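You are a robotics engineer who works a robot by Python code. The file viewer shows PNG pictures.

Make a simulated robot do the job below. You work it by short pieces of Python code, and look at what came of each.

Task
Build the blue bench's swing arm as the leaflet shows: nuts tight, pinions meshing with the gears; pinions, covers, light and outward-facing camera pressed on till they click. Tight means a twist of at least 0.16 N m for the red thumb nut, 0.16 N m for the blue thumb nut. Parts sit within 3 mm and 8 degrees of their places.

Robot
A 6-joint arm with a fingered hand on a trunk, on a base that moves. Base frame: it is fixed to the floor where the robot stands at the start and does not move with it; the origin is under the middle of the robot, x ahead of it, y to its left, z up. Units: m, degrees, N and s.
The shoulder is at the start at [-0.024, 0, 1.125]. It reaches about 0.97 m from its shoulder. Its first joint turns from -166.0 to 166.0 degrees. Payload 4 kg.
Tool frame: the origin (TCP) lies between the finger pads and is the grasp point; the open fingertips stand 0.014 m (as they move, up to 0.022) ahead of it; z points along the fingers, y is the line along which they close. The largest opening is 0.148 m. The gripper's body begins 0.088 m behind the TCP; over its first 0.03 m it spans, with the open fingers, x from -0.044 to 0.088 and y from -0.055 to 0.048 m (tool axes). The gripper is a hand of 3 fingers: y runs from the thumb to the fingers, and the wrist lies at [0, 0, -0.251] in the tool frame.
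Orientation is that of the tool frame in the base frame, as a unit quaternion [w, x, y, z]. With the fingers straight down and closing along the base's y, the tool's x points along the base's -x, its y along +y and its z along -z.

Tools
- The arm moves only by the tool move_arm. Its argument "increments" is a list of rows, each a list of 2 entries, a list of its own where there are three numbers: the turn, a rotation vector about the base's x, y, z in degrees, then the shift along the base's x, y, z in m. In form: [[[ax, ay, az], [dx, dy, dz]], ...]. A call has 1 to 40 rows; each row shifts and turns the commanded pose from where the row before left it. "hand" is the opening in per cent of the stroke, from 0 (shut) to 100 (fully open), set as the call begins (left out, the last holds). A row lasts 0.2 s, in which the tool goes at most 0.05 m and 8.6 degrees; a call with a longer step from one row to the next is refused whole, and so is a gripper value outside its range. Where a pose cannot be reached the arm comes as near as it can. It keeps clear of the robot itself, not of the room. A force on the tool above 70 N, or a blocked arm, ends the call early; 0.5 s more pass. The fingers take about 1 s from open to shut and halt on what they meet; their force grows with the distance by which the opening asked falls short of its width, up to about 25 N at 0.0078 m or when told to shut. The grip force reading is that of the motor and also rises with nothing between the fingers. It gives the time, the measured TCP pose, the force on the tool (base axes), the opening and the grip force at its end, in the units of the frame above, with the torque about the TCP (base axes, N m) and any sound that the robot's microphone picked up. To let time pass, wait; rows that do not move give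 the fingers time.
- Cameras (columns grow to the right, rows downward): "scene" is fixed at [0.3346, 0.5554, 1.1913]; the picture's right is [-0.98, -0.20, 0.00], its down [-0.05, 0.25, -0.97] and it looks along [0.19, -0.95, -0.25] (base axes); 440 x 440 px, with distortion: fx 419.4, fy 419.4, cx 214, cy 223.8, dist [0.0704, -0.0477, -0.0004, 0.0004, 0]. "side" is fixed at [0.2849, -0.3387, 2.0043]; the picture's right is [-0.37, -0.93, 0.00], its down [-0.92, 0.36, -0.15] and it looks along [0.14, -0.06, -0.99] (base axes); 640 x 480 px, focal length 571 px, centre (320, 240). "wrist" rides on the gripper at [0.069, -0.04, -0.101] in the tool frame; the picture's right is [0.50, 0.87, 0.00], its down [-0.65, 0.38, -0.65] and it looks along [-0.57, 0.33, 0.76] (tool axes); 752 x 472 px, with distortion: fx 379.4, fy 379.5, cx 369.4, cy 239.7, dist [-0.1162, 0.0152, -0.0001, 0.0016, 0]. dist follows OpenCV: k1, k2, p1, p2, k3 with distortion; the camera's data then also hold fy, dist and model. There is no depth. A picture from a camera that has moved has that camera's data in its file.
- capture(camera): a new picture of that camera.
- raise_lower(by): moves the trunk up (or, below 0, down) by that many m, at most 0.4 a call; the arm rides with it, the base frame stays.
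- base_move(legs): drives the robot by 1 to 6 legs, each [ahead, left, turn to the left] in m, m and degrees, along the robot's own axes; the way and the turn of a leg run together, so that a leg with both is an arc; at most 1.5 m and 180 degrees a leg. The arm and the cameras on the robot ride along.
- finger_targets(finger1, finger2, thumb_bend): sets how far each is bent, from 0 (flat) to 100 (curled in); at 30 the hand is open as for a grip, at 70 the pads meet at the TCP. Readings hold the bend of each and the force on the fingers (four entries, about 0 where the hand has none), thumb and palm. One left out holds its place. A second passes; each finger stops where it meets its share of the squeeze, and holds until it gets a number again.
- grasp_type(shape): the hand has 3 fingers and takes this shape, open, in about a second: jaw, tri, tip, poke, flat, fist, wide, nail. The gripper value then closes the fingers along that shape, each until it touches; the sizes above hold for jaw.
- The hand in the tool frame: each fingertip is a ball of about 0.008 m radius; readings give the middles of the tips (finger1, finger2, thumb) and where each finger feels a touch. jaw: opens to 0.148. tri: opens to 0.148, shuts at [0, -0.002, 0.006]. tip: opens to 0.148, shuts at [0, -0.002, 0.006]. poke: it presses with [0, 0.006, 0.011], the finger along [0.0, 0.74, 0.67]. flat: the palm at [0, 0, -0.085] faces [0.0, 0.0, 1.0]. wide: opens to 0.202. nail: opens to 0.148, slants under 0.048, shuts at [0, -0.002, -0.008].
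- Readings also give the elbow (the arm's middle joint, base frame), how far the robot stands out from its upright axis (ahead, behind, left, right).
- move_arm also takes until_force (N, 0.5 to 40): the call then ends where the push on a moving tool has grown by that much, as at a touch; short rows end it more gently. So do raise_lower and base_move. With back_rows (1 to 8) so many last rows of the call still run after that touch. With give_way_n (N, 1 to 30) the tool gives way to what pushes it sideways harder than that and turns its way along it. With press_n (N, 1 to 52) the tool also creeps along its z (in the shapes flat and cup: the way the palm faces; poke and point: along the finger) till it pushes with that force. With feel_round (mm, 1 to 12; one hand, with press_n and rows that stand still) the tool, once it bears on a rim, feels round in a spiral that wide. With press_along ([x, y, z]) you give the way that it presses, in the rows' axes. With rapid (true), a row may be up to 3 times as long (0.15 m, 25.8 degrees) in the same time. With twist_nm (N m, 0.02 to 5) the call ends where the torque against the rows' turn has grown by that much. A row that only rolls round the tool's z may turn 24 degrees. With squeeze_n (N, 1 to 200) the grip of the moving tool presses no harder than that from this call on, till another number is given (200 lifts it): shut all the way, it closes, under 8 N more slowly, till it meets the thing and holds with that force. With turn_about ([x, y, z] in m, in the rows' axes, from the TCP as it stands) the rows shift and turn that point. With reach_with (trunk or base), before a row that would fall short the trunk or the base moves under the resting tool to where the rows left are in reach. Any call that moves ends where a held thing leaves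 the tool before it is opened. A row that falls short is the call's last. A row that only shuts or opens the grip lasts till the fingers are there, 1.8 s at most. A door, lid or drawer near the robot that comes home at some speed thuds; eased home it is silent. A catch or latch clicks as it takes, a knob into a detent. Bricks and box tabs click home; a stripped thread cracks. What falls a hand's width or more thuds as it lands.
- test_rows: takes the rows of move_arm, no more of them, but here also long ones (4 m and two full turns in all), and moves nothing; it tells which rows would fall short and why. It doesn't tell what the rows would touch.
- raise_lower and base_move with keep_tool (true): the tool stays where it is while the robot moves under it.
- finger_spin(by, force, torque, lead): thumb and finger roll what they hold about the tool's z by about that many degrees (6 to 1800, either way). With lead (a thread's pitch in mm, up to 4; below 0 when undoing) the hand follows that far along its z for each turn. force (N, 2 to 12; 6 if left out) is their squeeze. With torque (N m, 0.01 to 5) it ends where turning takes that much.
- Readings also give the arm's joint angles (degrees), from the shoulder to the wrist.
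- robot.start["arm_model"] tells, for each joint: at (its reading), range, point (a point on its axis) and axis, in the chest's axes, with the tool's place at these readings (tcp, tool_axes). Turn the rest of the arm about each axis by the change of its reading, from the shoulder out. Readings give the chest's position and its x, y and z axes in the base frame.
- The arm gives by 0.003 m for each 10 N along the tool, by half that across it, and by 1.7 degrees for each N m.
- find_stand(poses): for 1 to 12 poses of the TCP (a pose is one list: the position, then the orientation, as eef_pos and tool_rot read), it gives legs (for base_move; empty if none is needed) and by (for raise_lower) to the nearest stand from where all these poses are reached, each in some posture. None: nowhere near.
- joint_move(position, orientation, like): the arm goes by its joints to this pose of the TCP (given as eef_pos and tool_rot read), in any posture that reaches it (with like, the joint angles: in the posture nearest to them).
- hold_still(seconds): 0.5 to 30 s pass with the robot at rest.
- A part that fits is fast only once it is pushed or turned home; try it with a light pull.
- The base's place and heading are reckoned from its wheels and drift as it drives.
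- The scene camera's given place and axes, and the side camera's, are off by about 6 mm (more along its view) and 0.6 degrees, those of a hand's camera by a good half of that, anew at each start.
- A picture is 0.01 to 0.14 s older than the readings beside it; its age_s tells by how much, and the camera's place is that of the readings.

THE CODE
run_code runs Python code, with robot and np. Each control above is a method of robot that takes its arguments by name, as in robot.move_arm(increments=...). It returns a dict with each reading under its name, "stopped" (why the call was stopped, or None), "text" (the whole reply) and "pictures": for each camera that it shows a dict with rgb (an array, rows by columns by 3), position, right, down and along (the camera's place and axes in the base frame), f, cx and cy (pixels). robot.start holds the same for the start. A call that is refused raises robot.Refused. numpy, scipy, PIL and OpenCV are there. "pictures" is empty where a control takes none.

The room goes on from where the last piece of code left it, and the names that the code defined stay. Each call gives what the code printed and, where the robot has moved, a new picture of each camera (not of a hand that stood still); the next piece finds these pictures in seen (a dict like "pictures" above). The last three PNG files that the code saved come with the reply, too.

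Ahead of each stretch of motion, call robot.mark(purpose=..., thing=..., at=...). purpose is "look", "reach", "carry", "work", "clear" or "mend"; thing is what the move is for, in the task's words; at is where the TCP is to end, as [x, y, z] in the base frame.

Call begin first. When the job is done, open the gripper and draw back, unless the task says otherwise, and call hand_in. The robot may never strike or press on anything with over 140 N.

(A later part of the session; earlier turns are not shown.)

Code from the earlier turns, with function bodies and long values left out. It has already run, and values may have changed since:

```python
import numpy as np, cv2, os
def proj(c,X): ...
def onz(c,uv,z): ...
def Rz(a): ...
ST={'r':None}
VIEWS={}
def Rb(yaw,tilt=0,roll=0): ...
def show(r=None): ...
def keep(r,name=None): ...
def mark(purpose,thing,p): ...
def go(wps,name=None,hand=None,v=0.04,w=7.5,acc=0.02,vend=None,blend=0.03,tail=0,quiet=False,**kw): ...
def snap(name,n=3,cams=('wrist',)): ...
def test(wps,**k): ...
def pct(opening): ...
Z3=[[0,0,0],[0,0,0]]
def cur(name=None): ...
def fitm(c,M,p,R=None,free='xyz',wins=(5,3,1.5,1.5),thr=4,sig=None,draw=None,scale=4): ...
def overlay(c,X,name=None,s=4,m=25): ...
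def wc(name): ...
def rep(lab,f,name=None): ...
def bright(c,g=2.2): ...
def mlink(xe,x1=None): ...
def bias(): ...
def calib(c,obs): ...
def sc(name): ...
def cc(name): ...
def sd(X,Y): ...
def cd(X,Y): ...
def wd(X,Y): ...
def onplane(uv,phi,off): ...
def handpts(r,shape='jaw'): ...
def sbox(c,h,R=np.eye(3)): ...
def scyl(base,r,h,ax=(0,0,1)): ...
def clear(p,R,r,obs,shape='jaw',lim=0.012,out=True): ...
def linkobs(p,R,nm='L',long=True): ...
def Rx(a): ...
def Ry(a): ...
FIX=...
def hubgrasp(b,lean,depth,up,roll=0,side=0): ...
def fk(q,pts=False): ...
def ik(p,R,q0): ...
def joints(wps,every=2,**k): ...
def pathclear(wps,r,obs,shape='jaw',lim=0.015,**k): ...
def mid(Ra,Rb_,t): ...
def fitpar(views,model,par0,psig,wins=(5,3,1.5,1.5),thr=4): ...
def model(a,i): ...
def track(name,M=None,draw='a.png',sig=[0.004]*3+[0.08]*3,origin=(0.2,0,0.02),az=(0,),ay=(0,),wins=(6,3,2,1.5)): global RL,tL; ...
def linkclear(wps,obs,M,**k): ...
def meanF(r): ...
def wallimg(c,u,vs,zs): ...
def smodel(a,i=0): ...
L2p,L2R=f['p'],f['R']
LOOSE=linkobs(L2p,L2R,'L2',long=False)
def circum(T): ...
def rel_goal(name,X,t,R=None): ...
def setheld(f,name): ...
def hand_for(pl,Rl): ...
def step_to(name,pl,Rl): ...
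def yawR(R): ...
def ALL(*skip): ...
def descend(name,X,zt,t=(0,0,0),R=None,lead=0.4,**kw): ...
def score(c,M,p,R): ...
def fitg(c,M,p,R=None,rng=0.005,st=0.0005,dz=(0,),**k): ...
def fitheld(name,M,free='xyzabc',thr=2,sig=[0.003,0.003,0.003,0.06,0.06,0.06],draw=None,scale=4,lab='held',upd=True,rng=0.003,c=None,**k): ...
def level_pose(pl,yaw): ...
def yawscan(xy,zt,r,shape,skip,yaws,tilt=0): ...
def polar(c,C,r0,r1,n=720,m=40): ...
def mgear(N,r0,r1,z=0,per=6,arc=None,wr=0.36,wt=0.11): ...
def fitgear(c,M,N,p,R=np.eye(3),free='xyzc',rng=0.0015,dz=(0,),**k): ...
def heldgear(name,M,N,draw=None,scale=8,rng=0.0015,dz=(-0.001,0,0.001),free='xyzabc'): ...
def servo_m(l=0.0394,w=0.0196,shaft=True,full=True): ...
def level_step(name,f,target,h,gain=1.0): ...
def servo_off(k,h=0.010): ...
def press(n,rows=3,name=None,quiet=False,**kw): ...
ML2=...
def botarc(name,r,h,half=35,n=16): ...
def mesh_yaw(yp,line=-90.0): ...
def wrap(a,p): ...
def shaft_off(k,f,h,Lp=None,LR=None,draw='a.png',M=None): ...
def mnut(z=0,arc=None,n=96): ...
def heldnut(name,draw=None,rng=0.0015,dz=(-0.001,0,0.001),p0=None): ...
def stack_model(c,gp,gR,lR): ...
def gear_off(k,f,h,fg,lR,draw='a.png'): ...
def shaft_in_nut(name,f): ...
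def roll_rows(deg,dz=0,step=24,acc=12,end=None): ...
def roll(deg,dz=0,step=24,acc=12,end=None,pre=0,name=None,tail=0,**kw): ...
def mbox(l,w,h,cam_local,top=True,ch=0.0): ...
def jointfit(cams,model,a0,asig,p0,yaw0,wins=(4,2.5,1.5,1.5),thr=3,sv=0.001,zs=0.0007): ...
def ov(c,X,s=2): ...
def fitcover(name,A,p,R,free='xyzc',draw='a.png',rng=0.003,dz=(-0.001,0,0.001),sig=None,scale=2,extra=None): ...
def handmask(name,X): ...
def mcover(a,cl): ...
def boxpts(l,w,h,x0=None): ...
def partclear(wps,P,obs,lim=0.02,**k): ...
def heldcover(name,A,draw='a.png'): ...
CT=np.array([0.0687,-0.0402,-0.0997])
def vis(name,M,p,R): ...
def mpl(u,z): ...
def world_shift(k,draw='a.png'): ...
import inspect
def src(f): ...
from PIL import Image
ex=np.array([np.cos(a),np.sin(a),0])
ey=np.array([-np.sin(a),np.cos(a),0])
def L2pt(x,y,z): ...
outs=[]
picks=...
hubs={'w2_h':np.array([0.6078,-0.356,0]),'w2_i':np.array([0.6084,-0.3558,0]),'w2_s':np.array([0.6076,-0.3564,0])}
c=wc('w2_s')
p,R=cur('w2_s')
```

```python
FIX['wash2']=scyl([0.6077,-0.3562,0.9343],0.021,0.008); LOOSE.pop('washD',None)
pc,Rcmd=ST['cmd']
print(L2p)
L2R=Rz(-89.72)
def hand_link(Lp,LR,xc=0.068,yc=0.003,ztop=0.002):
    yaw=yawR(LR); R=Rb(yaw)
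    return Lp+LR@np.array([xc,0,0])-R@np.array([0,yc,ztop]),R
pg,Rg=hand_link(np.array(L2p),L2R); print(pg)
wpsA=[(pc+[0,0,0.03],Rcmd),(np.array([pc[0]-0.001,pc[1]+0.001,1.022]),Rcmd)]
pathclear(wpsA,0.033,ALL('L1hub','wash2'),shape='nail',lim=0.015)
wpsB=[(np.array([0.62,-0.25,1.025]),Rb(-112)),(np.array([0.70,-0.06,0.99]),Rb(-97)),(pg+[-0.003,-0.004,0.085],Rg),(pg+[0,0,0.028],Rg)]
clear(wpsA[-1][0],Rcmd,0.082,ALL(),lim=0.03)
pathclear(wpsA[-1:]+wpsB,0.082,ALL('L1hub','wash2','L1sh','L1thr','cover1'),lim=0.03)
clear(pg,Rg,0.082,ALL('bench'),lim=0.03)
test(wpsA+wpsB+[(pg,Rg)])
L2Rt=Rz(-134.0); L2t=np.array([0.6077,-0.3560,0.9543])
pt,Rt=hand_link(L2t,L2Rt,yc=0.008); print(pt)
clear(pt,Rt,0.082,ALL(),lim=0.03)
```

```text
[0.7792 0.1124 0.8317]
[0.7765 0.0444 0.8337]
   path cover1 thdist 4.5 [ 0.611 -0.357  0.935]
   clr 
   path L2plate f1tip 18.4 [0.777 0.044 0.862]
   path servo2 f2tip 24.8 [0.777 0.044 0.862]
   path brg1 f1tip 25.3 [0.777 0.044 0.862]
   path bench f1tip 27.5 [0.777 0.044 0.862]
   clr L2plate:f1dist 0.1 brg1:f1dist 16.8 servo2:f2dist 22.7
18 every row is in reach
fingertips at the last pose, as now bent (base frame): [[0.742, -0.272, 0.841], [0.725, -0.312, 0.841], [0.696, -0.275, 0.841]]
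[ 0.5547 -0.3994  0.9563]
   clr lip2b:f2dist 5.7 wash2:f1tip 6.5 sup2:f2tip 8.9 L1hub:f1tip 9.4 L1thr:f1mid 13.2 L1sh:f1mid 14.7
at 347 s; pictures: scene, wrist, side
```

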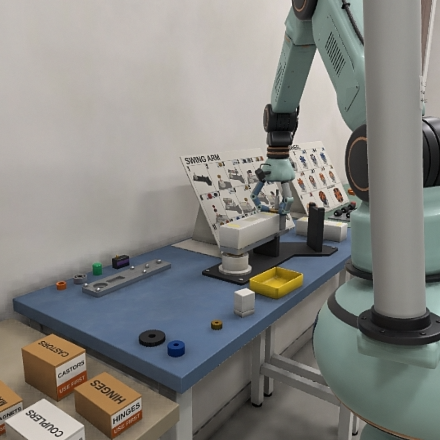

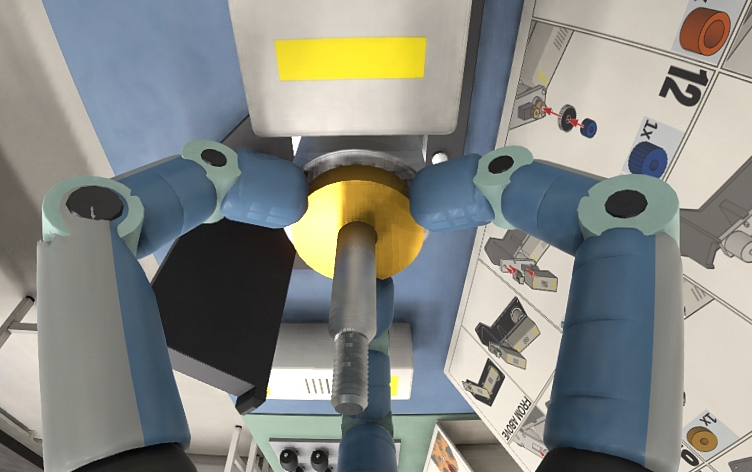

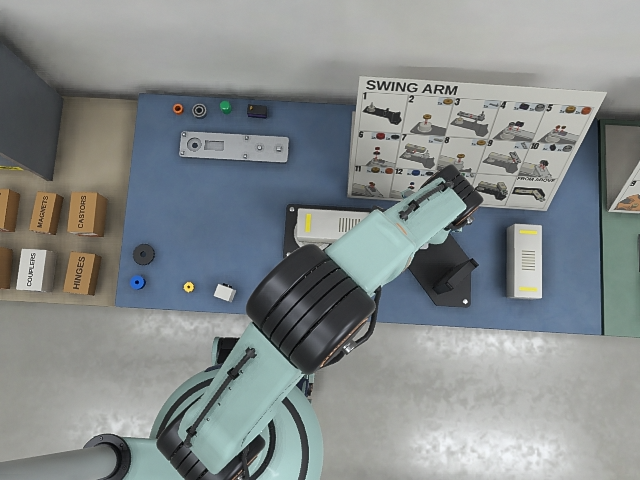

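```python
mark('clear','brass washer',wpsA[-1][0])
r=robot.move_arm(increments=[Z3],hand=pct(0.049)); keep(r); show(r)
r=go(wpsA,name='w2_up',v=0.03)
mark('reach','short link',wpsB[-1][0])
r=robot.grasp_type(shape='jaw'); keep(r); show(r); print(r['bend'])
r=go(wpsB,name='l2_hov')
print(r['bend'])
```

```text
t 348.2 p [ 0.6104 -0.357   0.9347] yaw -120.5 z [-0.005  0.009 -1.   ] F [-0.9 -0.2 -0.2] M [-0.01  0.    0.02] open 0.0492 gf 0.1 stop None
   ff [0.0, 0.0, 0.0, 0.0, 0.7, 0.0] tips [[0.0278, 0.016, -0.0083], [-0.0291, 0.0171, -0.0082], [-0.0002, -0.0326, -0.0067]] q [41.4, 27.8, 0.0, 104.4, 7.7, 42.9, -16.4]
   > mean force: [-0.37, 0.57, 0.43]
   > touch: [-, -, [0.0017, -0.029, 0.001]]
   > joints allow a turn about the tool's z of: [180.0, -150.0]
t 349.6 p [ 0.609  -0.3554  1.0218] yaw -120.5 z [-0.005  0.009 -1.   ] F [-0.3 -0.6 -0.3] M [-0.01 -0.02  0.04] open 0.0492 gf 0.1 stop None
   ff [0.0, 0.0, 0.0, 0.0, 0.0, 0.0] tips [[0.0278, 0.016, -0.0083], [-0.028, 0.0163, -0.0088], [-0.0004, -0.0324, -0.0069]] q [42.3, 19.8, 0.0, 100.9, 6.6, 54.3, -15.5]
   > joints allow a turn about the tool's z of: [180.0, -150.0]
   read-cmd mm [-0.6  0.7 -0.2]
t 350.5 p [ 0.6089 -0.3554  1.0215] yaw -120.5 z [-0.005  0.009 -1.   ] F [ 0.2  0.6 -0.3] M [ 0.    0.   -0.02] open 0.1388 gf 0.0 stop None
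   ff [0.0, 0.1, 0.0, 0.0, 0.0, 0.0] tips [[0.0679, 0.0399, 0.0057], [-0.0678, 0.0396, 0.0059], [0.0006, -0.0804, 0.0061]] q [42.3, 19.9, 0.0, 100.9, 6.6, 54.3, -15.5]
[32.0, 32.0, 32.0]
t 354.3 p [0.7746 0.0434 0.8605] yaw -89.8 z [ 0.003 -0.002 -1.   ] F [ 0.2 -0.4 -0.3] M [ 0.03  0.01 -0.02] open 0.1464 gf 0.0 stop None
   ff [0.1, 0.1, 0.0, 0.1, 0.0, 0.0] tips [[0.0716, 0.0409, 0.0064], [-0.0715, 0.0402, 0.006], [0.0005, -0.0823, 0.0057]] q [-8.4, 39.2, 0.0, 93.8, -2.0, 39.3, 9.7]
   > joints allow a turn about the tool's z of: [160.0, -180.0]
   read-cmd mm [-1.9 -0.9 -1.2]
[30.0, 30.0, 31.0]
at 354 s; pictures: scene, wrist, side
```

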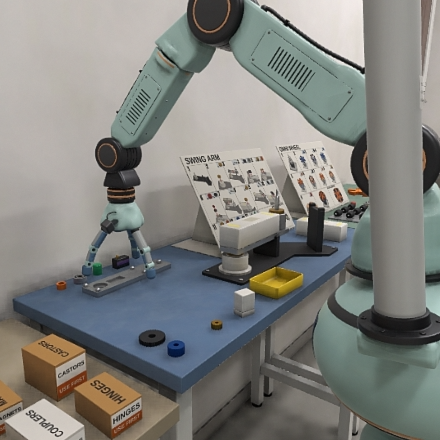

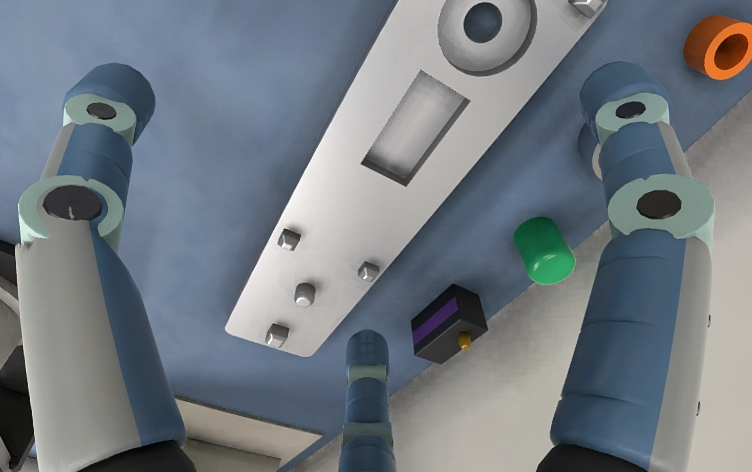

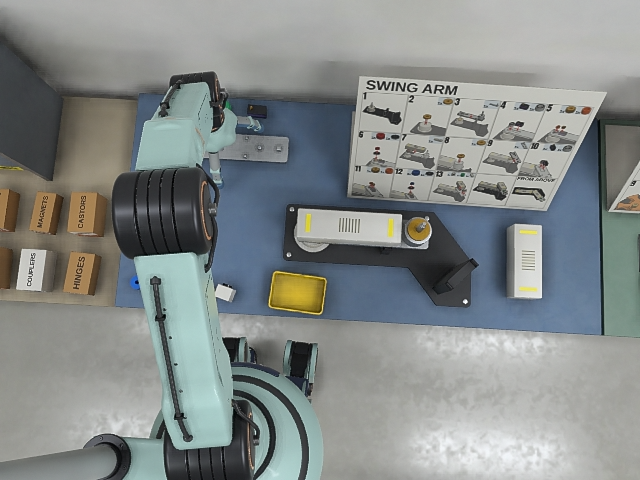

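```python
c=wc('l2_hov'); p,R=cur('l2_hov')
f=fitg(c,ML2,np.array([0.780,0.111,0.8323]),L2R,rng=0.004,dz=(-0.001,0,0.001),free='xyzc',thr=3,draw='a.png',scale=2); rep('link2',f,'l2_hov')
def ray_tool(k,uv):
    c=wc(k); p,R=cur(k); X=np.array(onz(c,np.array(uv,float),0.5)).ravel(); Xt=R.T@(X-p); d=Xt-CT; return d/np.linalg.norm(d)
def capRZ(k,uv,fing,off=0.009):
    e={'f1':np.array([0.866,0.5,0]),'th':np.array([0,-1.,0])}[fing]; n={'f1':np.array([0.5,-0.866,0]),'th':np.array([1.,0,0])}[fing]
    d=ray_tool(k,uv); s=(off-CT@n)/(d@n); X=CT+s*d; return np.round([X@e*1000,X[2]*1000],1)
print('open f1 distal joint',capRZ('l2_hov',(631,110),'f1'),'mid joint',capRZ('l2_hov',(659,204),'f1'))
print('r=55 f1 distal joint',capRZ('c_up',(575,129),'f1'),'mid joint',capRZ('c_up',(659,204),'f1'))
print('hub grip',[ (k,VIEWS[k]['tips'][0]) for k in ['h9']])
Image.fromarray(np.hstack([wc('h9')['rgb'],wc('v4')['rgb']])).save('b.png')
```

```text
link2 p [0.782  0.1107 0.8313] yaw -89.62 n [0. 0. 1.] q 1.00 rms 0.16 tool mm [65.88  5.29 29.29]
open f1 distal joint [ 78.5 -14.4] mid joint [ 67.3 -45.8]
r=55 f1 distal joint [ 65.3 -12. ] mid joint [ 67.3 -45.7]
hub grip [('h9', [0.0263, 0.0164, 0.0047])]
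at 354 s; pictures: a.png, b.png
```

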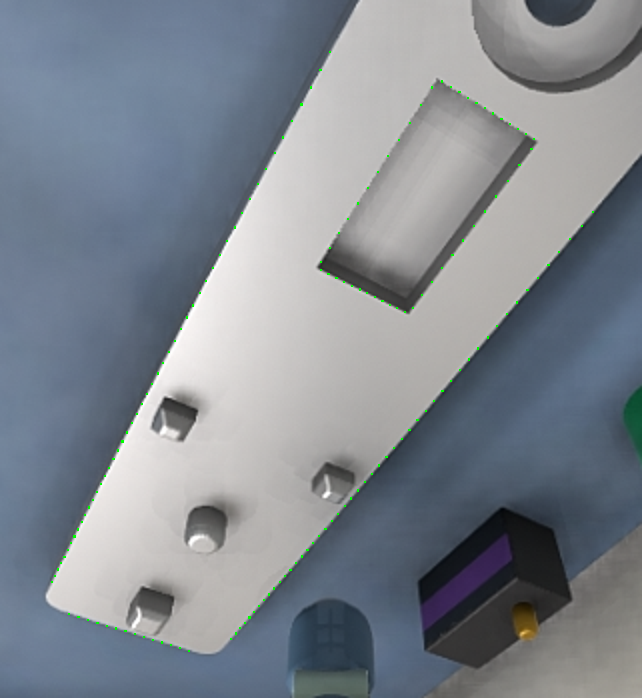

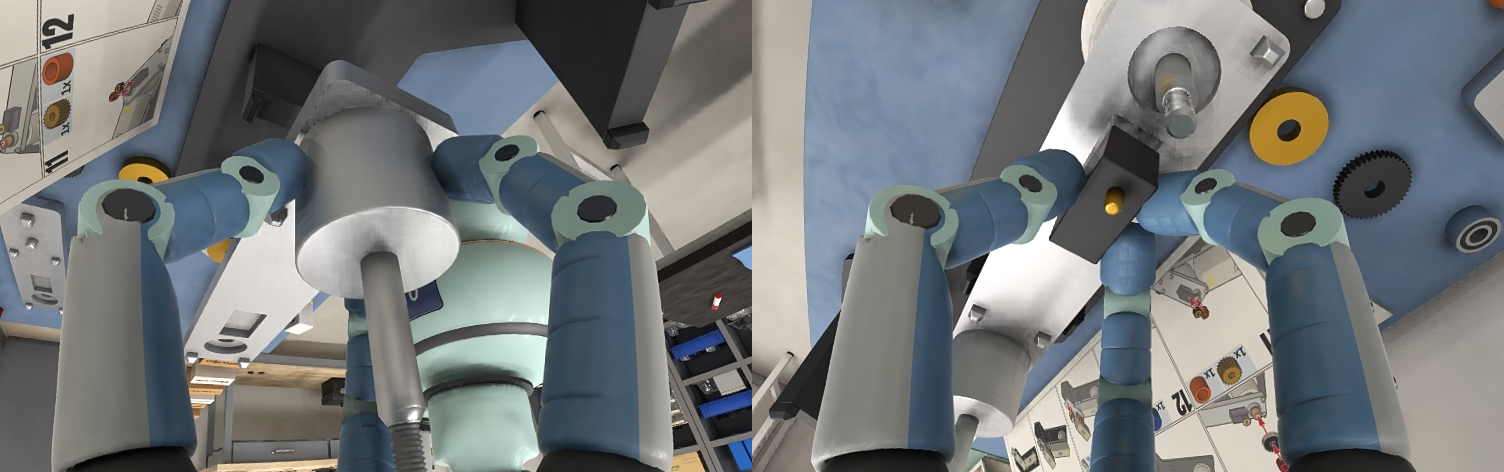

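```python
L2p=f['p'].copy(); L2R=f['R'].copy(); fL2=f
r=robot.finger_targets(finger1=33,finger2=33,thumb_bend=49); keep(r); show(r); print(r['bend']); print(r['text'][-600:])
snap('l2_pre')
```

```text
t 355.2 p [0.7745 0.0434 0.8608] yaw -89.8 z [ 0.003 -0.002 -1.   ] F [ 0.5 -0.3  0.2] M [0.02 0.02 0.01] open 0.1237 gf 0.1 stop None
   ff [0.0, 0.0, 0.0, 0.1, 0.0, 0.0] tips [[0.0725, 0.0415, 0.0045], [-0.0715, 0.0402, 0.006], [0.0008, -0.0773, 0.0083]] q [-8.4, 39.2, 0.0, 93.9, -2.0, 39.3, 9.7]
   > mean force: [-0.18, 0.15, -0.12]
[29.0, 30.0, 30.0]
5, -0.12]
moment: [0.03, 0.01, 0.01]
opening: 0.1237
gripper_force: 0.1
shape: fingers
bend: [29.0, 30.0, 30.0]
finger forces: [0.0, 0.0, 0.0, 0.1, 0.0, 0.0]
fingertips: [[0.0725, 0.0415, 0.0045], [-0.0715, 0.0402, 0.006], [0.0008, -0.0773, 0.0083]]
joint angles: [-8.4, 39.2, 0.0, 93.9, -2.0, 39.3, 9.7]
elbow: [0.4801, -0.2165, 1.3554]
trunk travel left (down, up): [-0.275, 0.042]
robot x, y, heading: [0.2171, -0.1382, -24.9]
stands out: [0.571, 0.278, 0.353, 0.26]
chest position: [0.1697, -0.1177, 1.1303]
chest axes: [[0.8996, -0.4162, -0.1322], [0.4199, 0.9076, 0.0], [0.12, -0.0555, 0.9912]]
at 355 s; pictures: scene, wrist, side
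```

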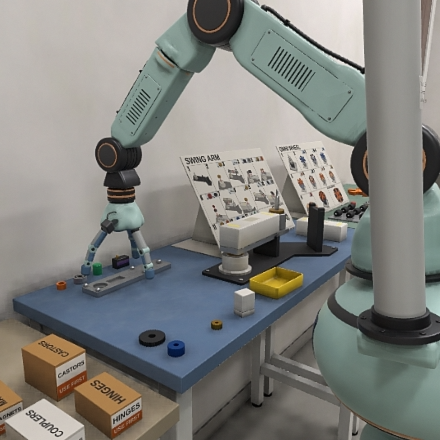

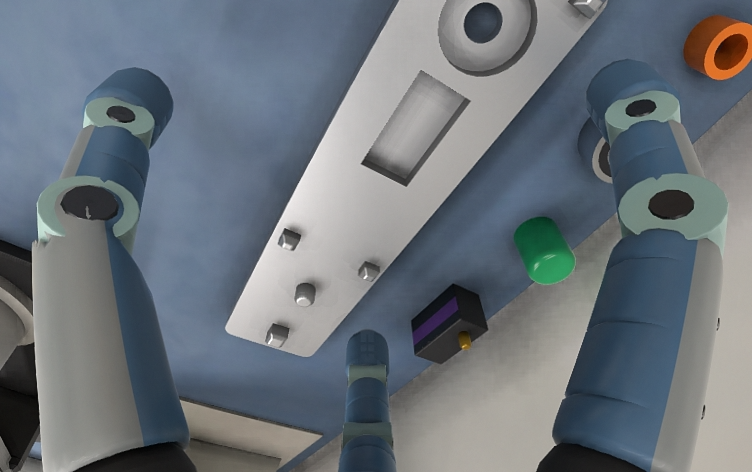

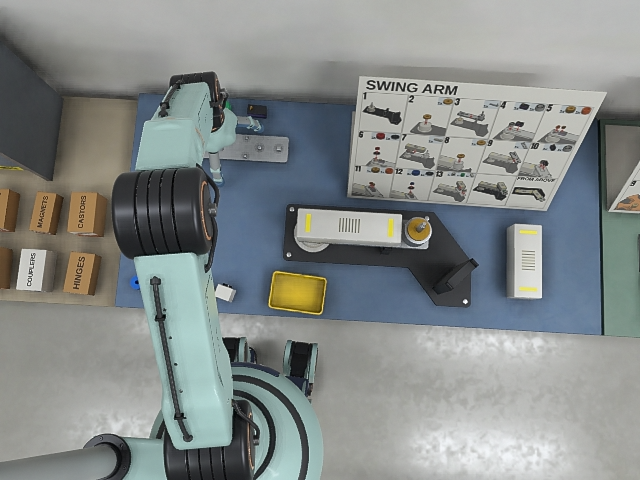

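```python
r=robot.hold_still(seconds=1.0); keep(r); show(r); print(r['bend'])
```

```text
t 356.2 p [0.7745 0.0434 0.8607] yaw -89.8 z [ 0.003 -0.002 -1.   ] F [-0.8  0.4  0.2] M [-0.01 -0.02  0.  ] open 0.1205 gf 0.2 stop None
   ff [0.1, 0.0, 0.0, 0.0, 0.1, 0.0] tips [[0.0682, 0.0398, 0.005], [-0.0715, 0.0402, 0.006], [0.0008, -0.0773, 0.0083]] q [-8.4, 39.2, 0.0, 93.9, -2.0, 39.3, 9.7]
   > mean force: [0.06, 0.33, 0.36]
[32.0, 30.0, 30.0]
at 356 s; pictures: scene, wrist, side
```

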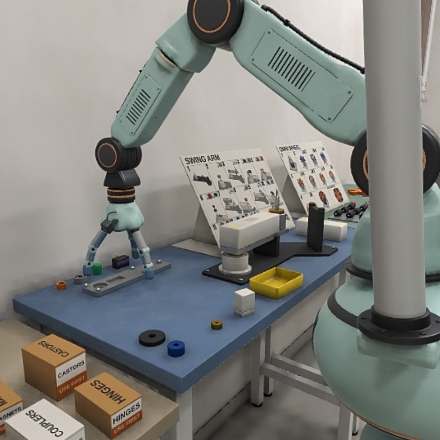

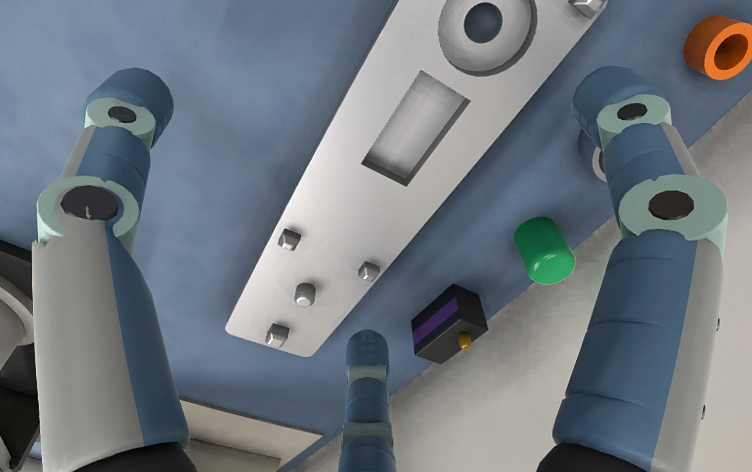

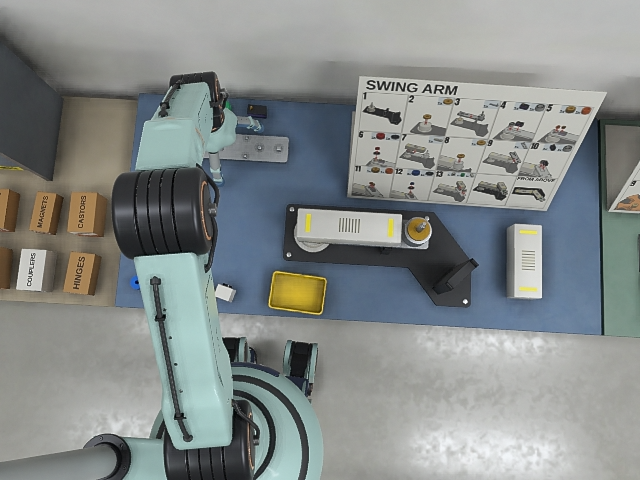

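```python
pg,Rg=hand_link(L2p,L2R,xc=0.0715,yc=0.0)
p0,R0=cur('l2_hov'); pc,Rcmd=ST['cmd']
d=pg-p0; d[2]=-0.008
Rn=Rg@R0.T@Rcmd
r=go([(pc+d,Rn)],squeeze_n=20,v=0.01,acc=0.01); print(r['bend'],r['shape'])
r=robot.finger_targets(finger1=33,finger2=33,thumb_bend=49); keep(r); show(r); print(r['bend'])
snap('l2_pre')
```

```text
t 357.1 p [0.7796 0.0378 0.8538] yaw -89.2 z [ 0.001 -0.003 -1.   ] F [ 0.1 -0.7  0.3] M [-0.   -0.01 -0.04] open 0.1092 gf 0.0 stop None
   ff [0.1, 0.1, 0.1, 0.0, 0.0, 0.0] tips [[0.0661, 0.0384, 0.0061], [-0.0658, 0.0377, 0.0059], [0.0005, -0.0666, 0.0095]] q [-7.7, 40.6, 0.0, 92.6, -1.8, 39.2, 8.4]
   > joints allow a turn about the tool's z of: [160.0, -180.0]
   read-cmd mm [-2.5 -0.9  0.1]
[33.0, 33.0, 34.0] fingers
t 358.4 p [0.78   0.038  0.8541] yaw -89.2 z [ 0.002 -0.004 -1.   ] F [-0.5 -1.1  0.1] M [ 0.01 -0.    0.01] open 0.0934 gf 0.0 stop None
   ff [0.0, 0.0, 0.0, 0.0, 0.0, 0.0] tips [[0.0661, 0.0384, 0.0061], [-0.0658, 0.0377, 0.0059], [0.0005, -0.0463, 0.0061]] q [-7.7, 40.6, 0.0, 92.5, -1.8, 39.3, 8.4]
   > mean force: [0.18, 0.09, -0.1]
[33.0, 33.0, 41.0]
at 358 s; pictures: scene, wrist, side
```

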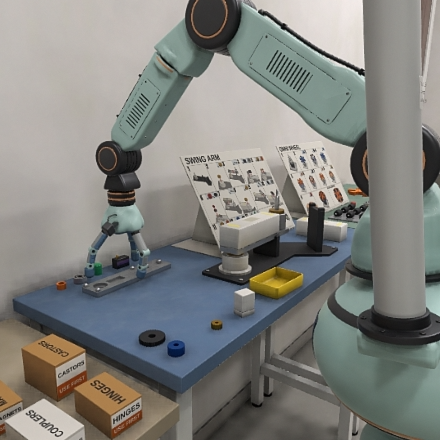

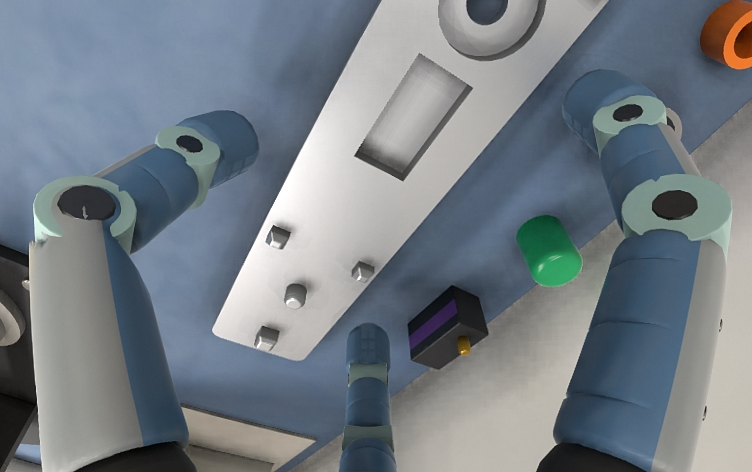

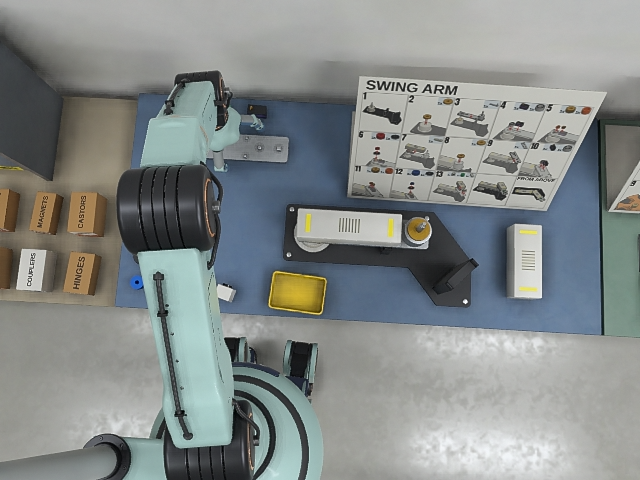

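```python
c=wc('l2_pre'); f=fitg(c,ML2,L2p,L2R,rng=0.003,dz=(-0.001,0,0.001),free='xyzc',thr=3); rep('link2',f,'l2_pre')
pg,Rg=hand_link(f['p'],f['R'],xc=0.0715,yc=0.0)
p0,R0=cur('l2_pre'); pc,Rcmd=ST['cmd']; print('corr',(pg-p0)*1000, yawR(Rg@R0.T))
d=pg-p0; d[2]=0.831-p0[2]
Rn=Rg@R0.T@Rcmd
mark('reach','short link',pg)
r=go([(pc+d*[1,1,0.3],Rn),(pc+d,Rn)],name='l2_dn',until_force=2.5,v=0.01,acc=0.01); print(r['bend'])
c=wc('l2_dn'); f=fitg(c,ML2,L2p,L2R,rng=0.003,dz=(-0.001,0,0.001),free='xyzabc',sig=[0.003,0.003,0.003,0.03,0.03,0.06],thr=3,draw='a.png',scale=2); rep('link2',f,'l2_dn')
```

```text
link2 p [0.7823 0.1101 0.8311] yaw -89.54 n [0. 0. 1.] q 1.00 rms 0.15 tool mm [71.14  0.34 21.89]
corr [  0.0211  -0.4129 -20.0757] -0.2965793096676873
t 360.1 p [0.7823 0.0383 0.8326] yaw -89.7 z [-0.005  0.003 -1.   ] F [-0.8  0.3  1.7] M [-0.01  0.03 -0.03] open 0.0896 gf 1.3 stop stopped in row 3: the force on the tool changed by as much as was asked; the commanded pose now lies on the row's line, as far along as the tool got
   ff [0.0, 0.5, 0.1, 0.0, 0.8, 0.1] tips [[0.0661, 0.0384, 0.0061], [-0.0658, 0.0377, 0.0059], [-0.0002, -0.0432, 0.0049]] q [-7.5, 43.0, 0.0, 91.7, -1.2, 37.9, 8.3]
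   > touch: [-, [-0.0662, 0.0376, 0.0128], [-0.0022, -0.0445, 0.014]]
   > joints allow a turn about the tool's z of: [160.0, -180.0]
   > stopped in row 3: the force on the tool changed by as much as was asked; the commanded pose now lies on the row's line, as far along as the tool got
   read-cmd mm [0. 0. 0.]
[33.0, 33.0, 49.0]
   link2 p [0.7808 0.1107 0.8319] yaw -89.62 n [-0.004 -0.002  1.   ] q 0.98 rms 0.14 tool mm [71.2  -1.28  2.36]
at 360 s; pictures: scene, wrist, side, a.png
```

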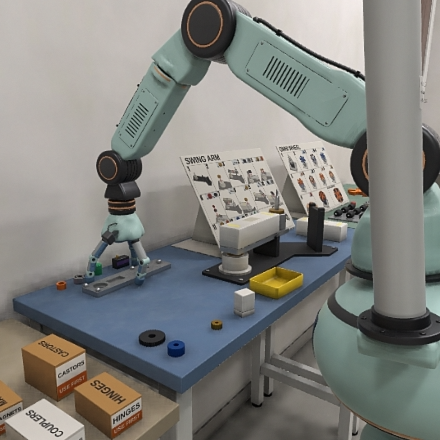

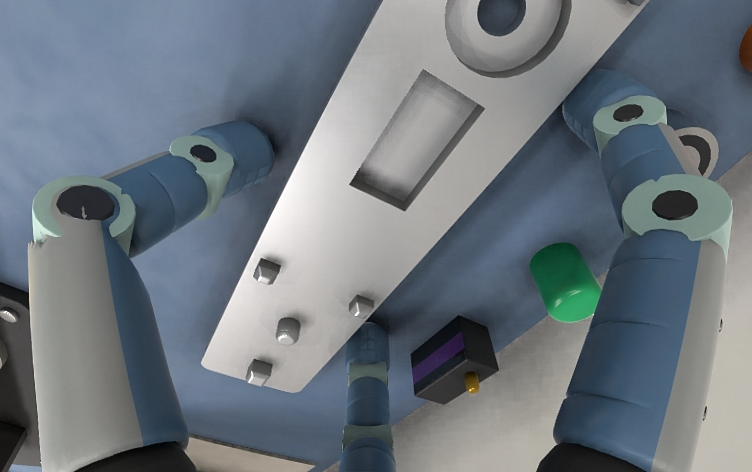

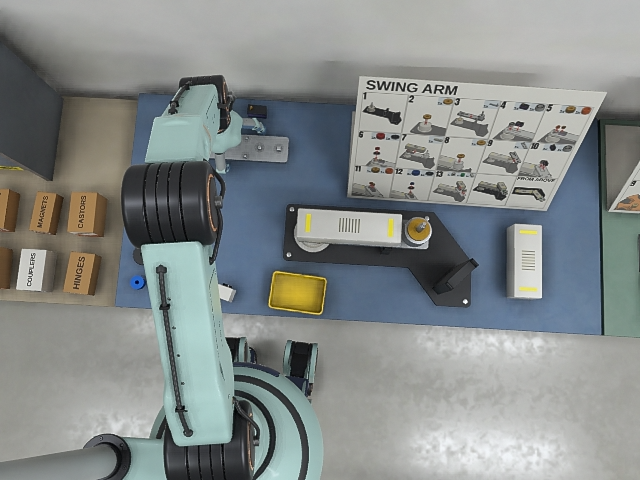

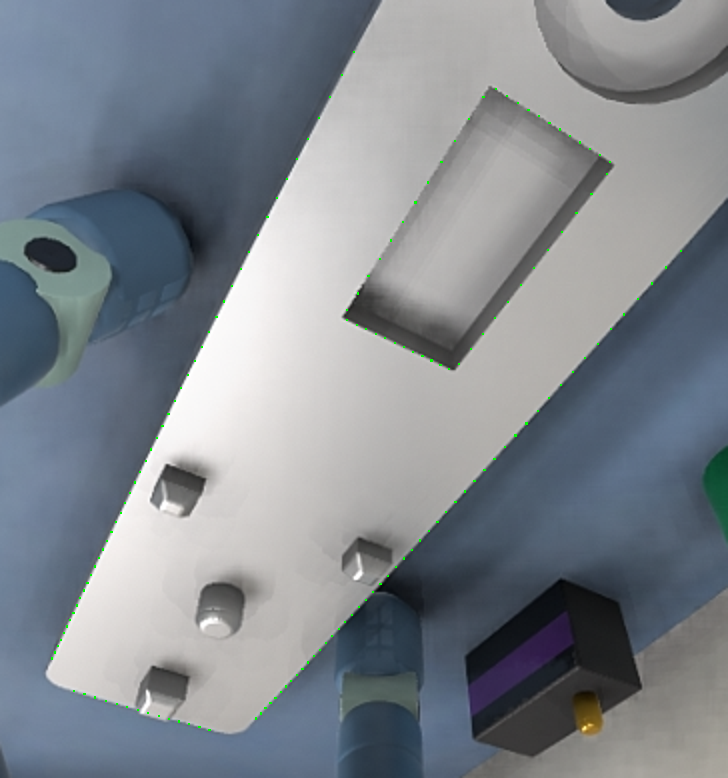

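```python
r=robot.finger_targets(thumb_bend=70); keep(r); show(r); print(r['bend'])
r=robot.hold_still(seconds=0.8); keep(r); show(r); print(r['bend'])
snap('l2_g')
c=wc('l2_g'); f=fitg(c,ML2,f['p']+[0.004,0,0],L2R,rng=0.004,dz=(-0.001,0,0.001),free='xyzabc',sig=[0.003,0.003,0.003,0.03,0.03,0.06],thr=3,draw='a.png',scale=2); rep('link2',f,'l2_g')
```

```text
t 361.4 p [0.7766 0.0391 0.8383] yaw -89.9 z [-0.018  0.005 -1.   ] F [-6.8  0.2 13.7] M [-0.03  0.59  0.  ] open 0.0809 gf 10.2 stop None
   ff [1.0, 1.1, 0.1, 0.0, 17.8, 0.1] tips [[0.066, 0.0401, 0.0061], [-0.0659, 0.0387, 0.0057], [0.0001, -0.0286, 0.0111]] q [-7.4, 42.8, 0.0, 91.1, -0.9, 39.9, 8.0]
   > mean force: [-2.69, 1.16, 10.88]
   > touch: [[0.0665, 0.0331, 0.0072], [-0.0657, 0.0316, 0.0064], [-0.0005, -0.031, 0.0179]]
[33.0, 33.0, 64.0]
t 362.2 p [0.78   0.039  0.8392] yaw -90.0 z [-0.018  0.005 -1.   ] F [-5.4 -0.3 14.7] M [ 0.01  0.57 -0.12] open 0.08 gf 12.6 stop None
   ff [3.5, 2.4, 0.0, 0.1, 20.0, 0.0] tips [[0.0671, 0.038, 0.0056], [-0.0659, 0.0377, 0.0078], [-0.0008, -0.0307, 0.0114]] q [-7.4, 42.7, 0.0, 91.1, -0.8, 39.7, 8.1]
   > mean force: [-5.63, 1.96, 15.05]
   > touch: [[0.0667, 0.0319, 0.0066], [-0.0662, 0.032, 0.0071], [-0.0017, -0.0306, 0.0176]]
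[33.0, 33.0, 64.0]
   link2 p [0.7851 0.109  0.831 ] yaw -90.07 n [-0.004 -0.001  1.   ] q 0.96 rms 0.16 tool mm [71.29  3.62  8.38]
at 362 s; pictures: scene, wrist, side, a.png
```

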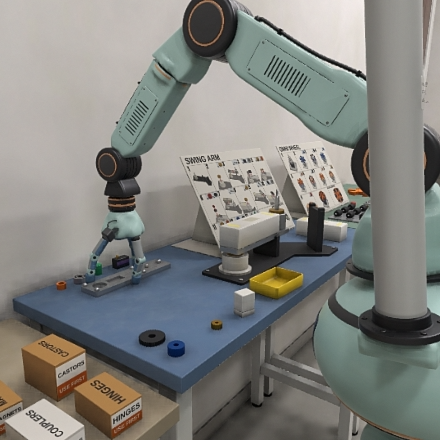

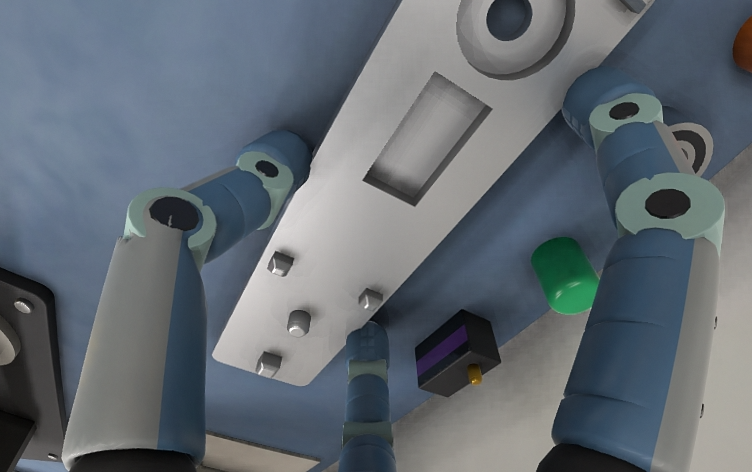

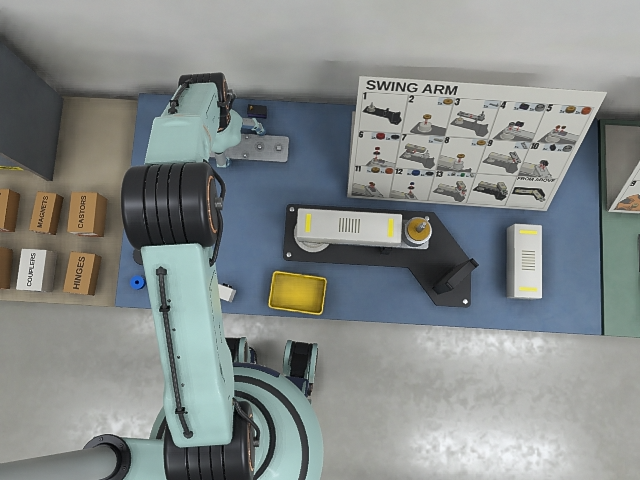

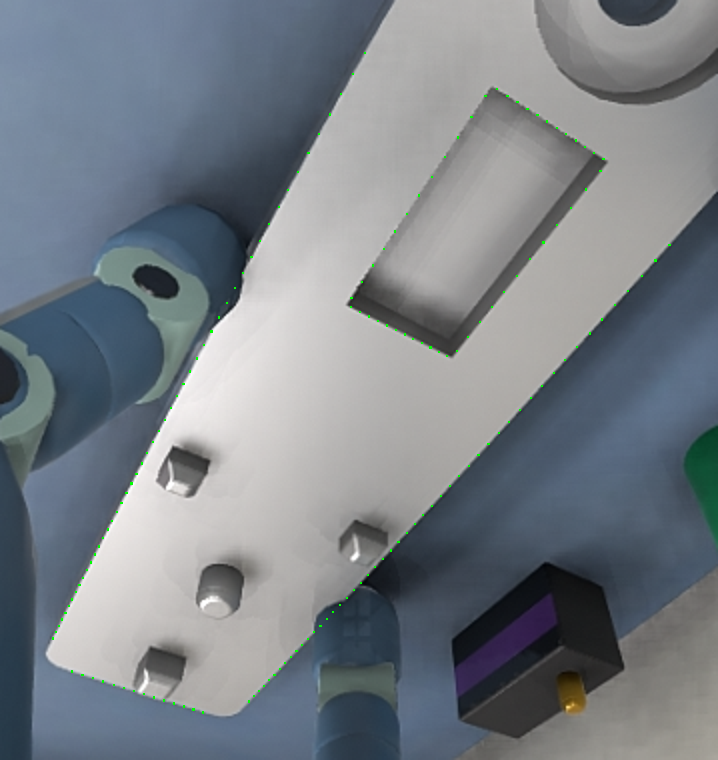

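```python
pc,Rcmd=ST['cmd']; print(pc)
Rn=Ry(6.0)@Rcmd; print(Rn[:,1],Rn[:,2])
mark('reach','short link',pc+[0.0007,0,0.003])
r=go([(pc+[0.0007,0,0.003],Rn)],name='l2_g2',v=0.002,w=1.5,tail=2); print(r['bend'])
c=wc('l2_g2'); f=fitg(c,ML2,f['p'],f['R'],rng=0.003,dz=(-0.001,0,0.001),free='xyzabc',sig=[0.003,0.003,0.003,0.03,0.03,0.06],thr=3,draw='a.png',scale=2); rep('link2',f,'l2_g2')
def depth(f,name):
    p,R=cur(name); T=np.array(VIEWS[name]['tips']); X=(f['R'].T@((p+T@R.T)-f['p']).T).T
    print('   tips in link frame mm',np.round(X*1000,1).tolist()); return X
depth(f,'l2_g2');
```

```text
[0.7823 0.0383 0.8326]
[ 0.994   0.0033 -0.1096] [-0.1096  0.005  -0.994 ]
t 364.0 p [0.7834 0.0368 0.8385] yaw -90.3 z [-0.102  0.004 -0.995] F [ 0.4 -0.7  1.8] M [-0.12 -0.1  -0.17] open 0.0797 gf 11.7 stop None
   ff [6.6, 4.8, 0.0, 0.0, 11.2, 0.1] tips [[0.0671, 0.0434, 0.0047], [-0.0673, 0.0425, 0.0049], [0.0003, -0.0238, 0.0122]] q [-7.1, 45.7, 0.0, 85.1, 0.0, 47.7, 7.4]
   > mean force: [-0.23, 0.52, 1.93]
   > touch: [[0.0673, 0.0381, 0.0043], [-0.0668, 0.0364, 0.0046], [-0.0005, -0.0191, 0.0106]]
   > joints allow a turn about the tool's z of: [160.0, -180.0]
   read-cmd mm [ 0.4 -1.5  2.9]
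[32.0, 32.0, 67.0]
   link2 p [0.7878 0.1085 0.8308] yaw -89.64 n [-0.022  0.     1.   ] q 0.36 rms 0.32 tool mm [70.88  4.19  6.1 ]
   tips in link frame mm [[4.2, 39.0, -3.5], [138.6, 36.6, -4.0], [70.2, -29.3, -2.8]]
at 364 s; pictures: scene, wrist, side, a.png
```

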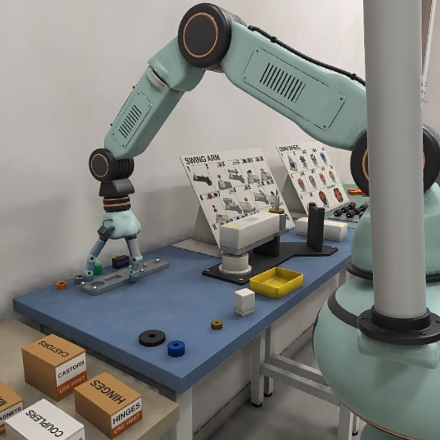

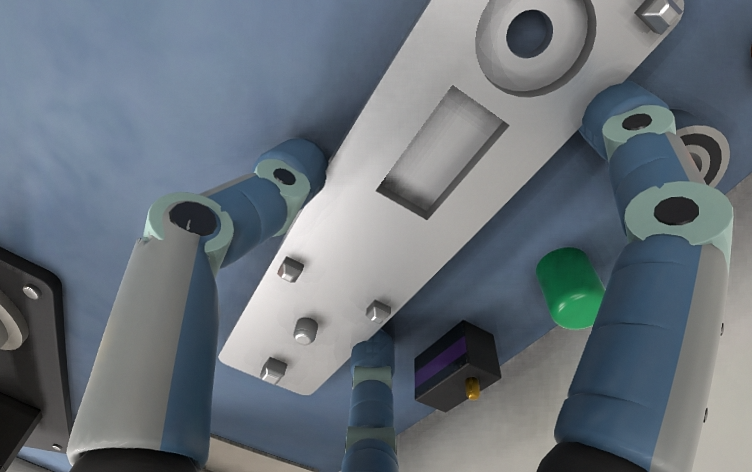

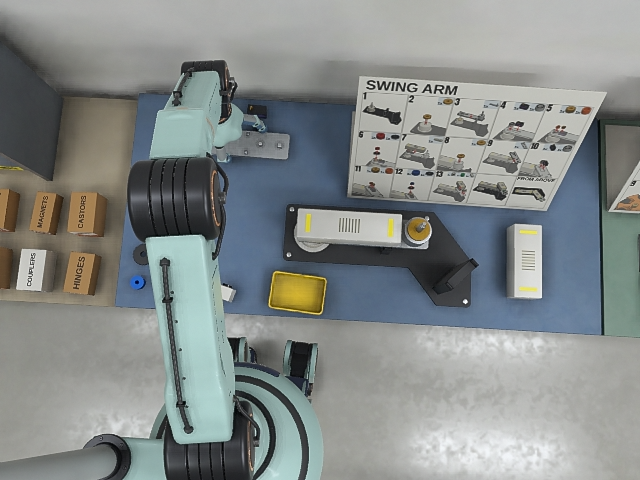

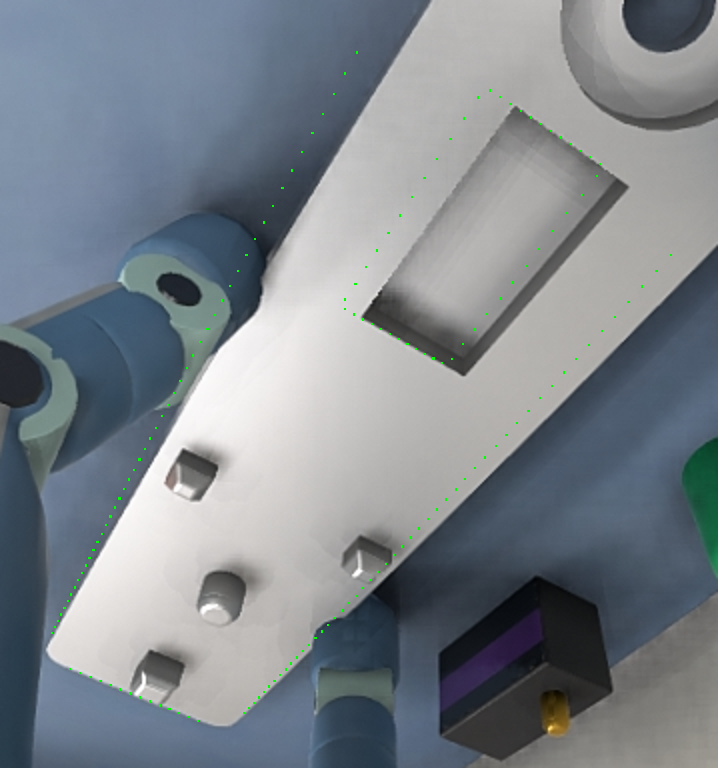

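```python
c=wc('l2_g2'); f=fitg(c,ML2,np.array([0.792,0.108,0.8312]),Rz(-90.3),rng=0.004,dz=(-0.001,0,0.001),free='xyzabc',sig=[0.003,0.003,0.003,0.03,0.03,0.06],thr=3,wins=(8,5,3,1.5,1.5),draw='a.png',scale=2); rep('link2',f,'l2_g2')
depth(f,'l2_g2');
```

```text
link2 p [0.7934 0.1085 0.831 ] yaw -91.15 n [-0.006 -0.001  1.   ] q 0.94 rms 0.14 tool mm [70.88  9.7   5.32]
   tips in link frame mm [[3.3, 33.6, -3.1], [137.7, 34.7, -3.5], [71.1, -33.0, -3.4]]
at 364 s; pictures: a.png
```

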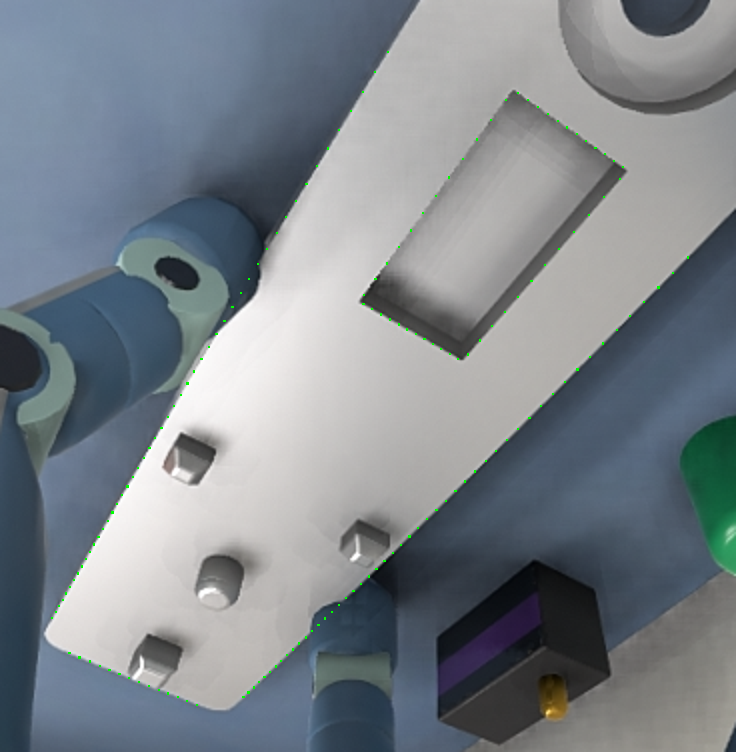

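```python
setheld(f,'l2_g2')
pc,Rcmd=ST['cmd']
pt,Rt=hand_for(L2t,L2Rt)
mark('carry','short link',pt)
r=go([(pc+[0,0,0.014],Rcmd)],name='l2_l',v=0.006,acc=0.004); print(r['bend'])
SG=[0.003,0.003,0.003,0.06,0.06,0.06]
f=fitheld('l2_l',ML2,thr=3,wins=(8,5,3,1.5,1.5)); depth(f,'l2_l')
r=robot.hold_still(seconds=2.0); keep(r); show(r); snap('l2_l2')
f=fitheld('l2_l2',ML2,thr=3,wins=(8,5,3,1.5,1.5),draw='a.png',scale=2); depth(f,'l2_l2');
```

```text
t 365.1 p [0.7832 0.0376 0.8508] yaw -90.0 z [-0.108  0.005 -0.994] F [-0.6 -0.2 -3.6] M [0.04 0.03 0.03] open 0.0789 gf 16.2 stop None
   ff [8.2, 8.0, 0.0, 0.0, 16.3, 0.0] tips [[0.0664, 0.0399, 0.0058], [-0.0673, 0.0385, 0.0067], [-0.0002, -0.0256, 0.0132]] q [-7.1, 44.2, 0.0, 85.3, 0.2, 49.0, 7.0]
   > touch: [[0.0661, 0.0343, 0.0055], [-0.0673, 0.0339, 0.0073], [0.0002, -0.021, 0.0119]]
   > joints allow a turn about the tool's z of: [160.0, -180.0]
   read-cmd mm [ 0.2 -0.7  1.2]
[33.0, 33.0, 67.0]
   held p [0.7902 0.1098 0.8431] yaw -90.78 n [-0.007 -0.004  1.   ] q 0.93 rms 0.16 tool mm [70.86  6.87  6.73]
   tips in link frame mm [[4.0, 33.0, -2.8], [137.7, 33.2, -3.9], [71.5, -32.1, -2.9]]
t 367.1 p [0.7814 0.0393 0.8508] yaw -90.0 z [-0.107  0.007 -0.994] F [ 0.4 -0.2 -3.1] M [0.06 0.04 0.03] open 0.0789 gf 15.6 stop None
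   ff [8.3, 8.2, 0.0, 0.0, 16.4, 0.0] tips [[0.0664, 0.0399, 0.0058], [-0.0673, 0.0385, 0.0067], [-0.0002, -0.0256, 0.0132]] q [-7.0, 44.2, 0.0, 85.4, 0.2, 48.9, 7.0]
   > mean force: [0.02, 0.01, -3.74]
   > touch: [[0.0661, 0.0357, 0.0053], [-0.0665, 0.0342, 0.0066], [0.0002, -0.0205, 0.0121]]
   held p [0.7885 0.109  0.8431] yaw -90.72 n [-0.006 -0.003  1.   ] q 0.93 rms 0.16 tool mm [70.86  6.88  6.75]
   tips in link frame mm [[4.0, 33.0, -2.8], [137.7, 33.2, -3.9], [71.5, -32.1, -2.9]]
at 367 s; pictures: scene, wrist, side, a.png
```

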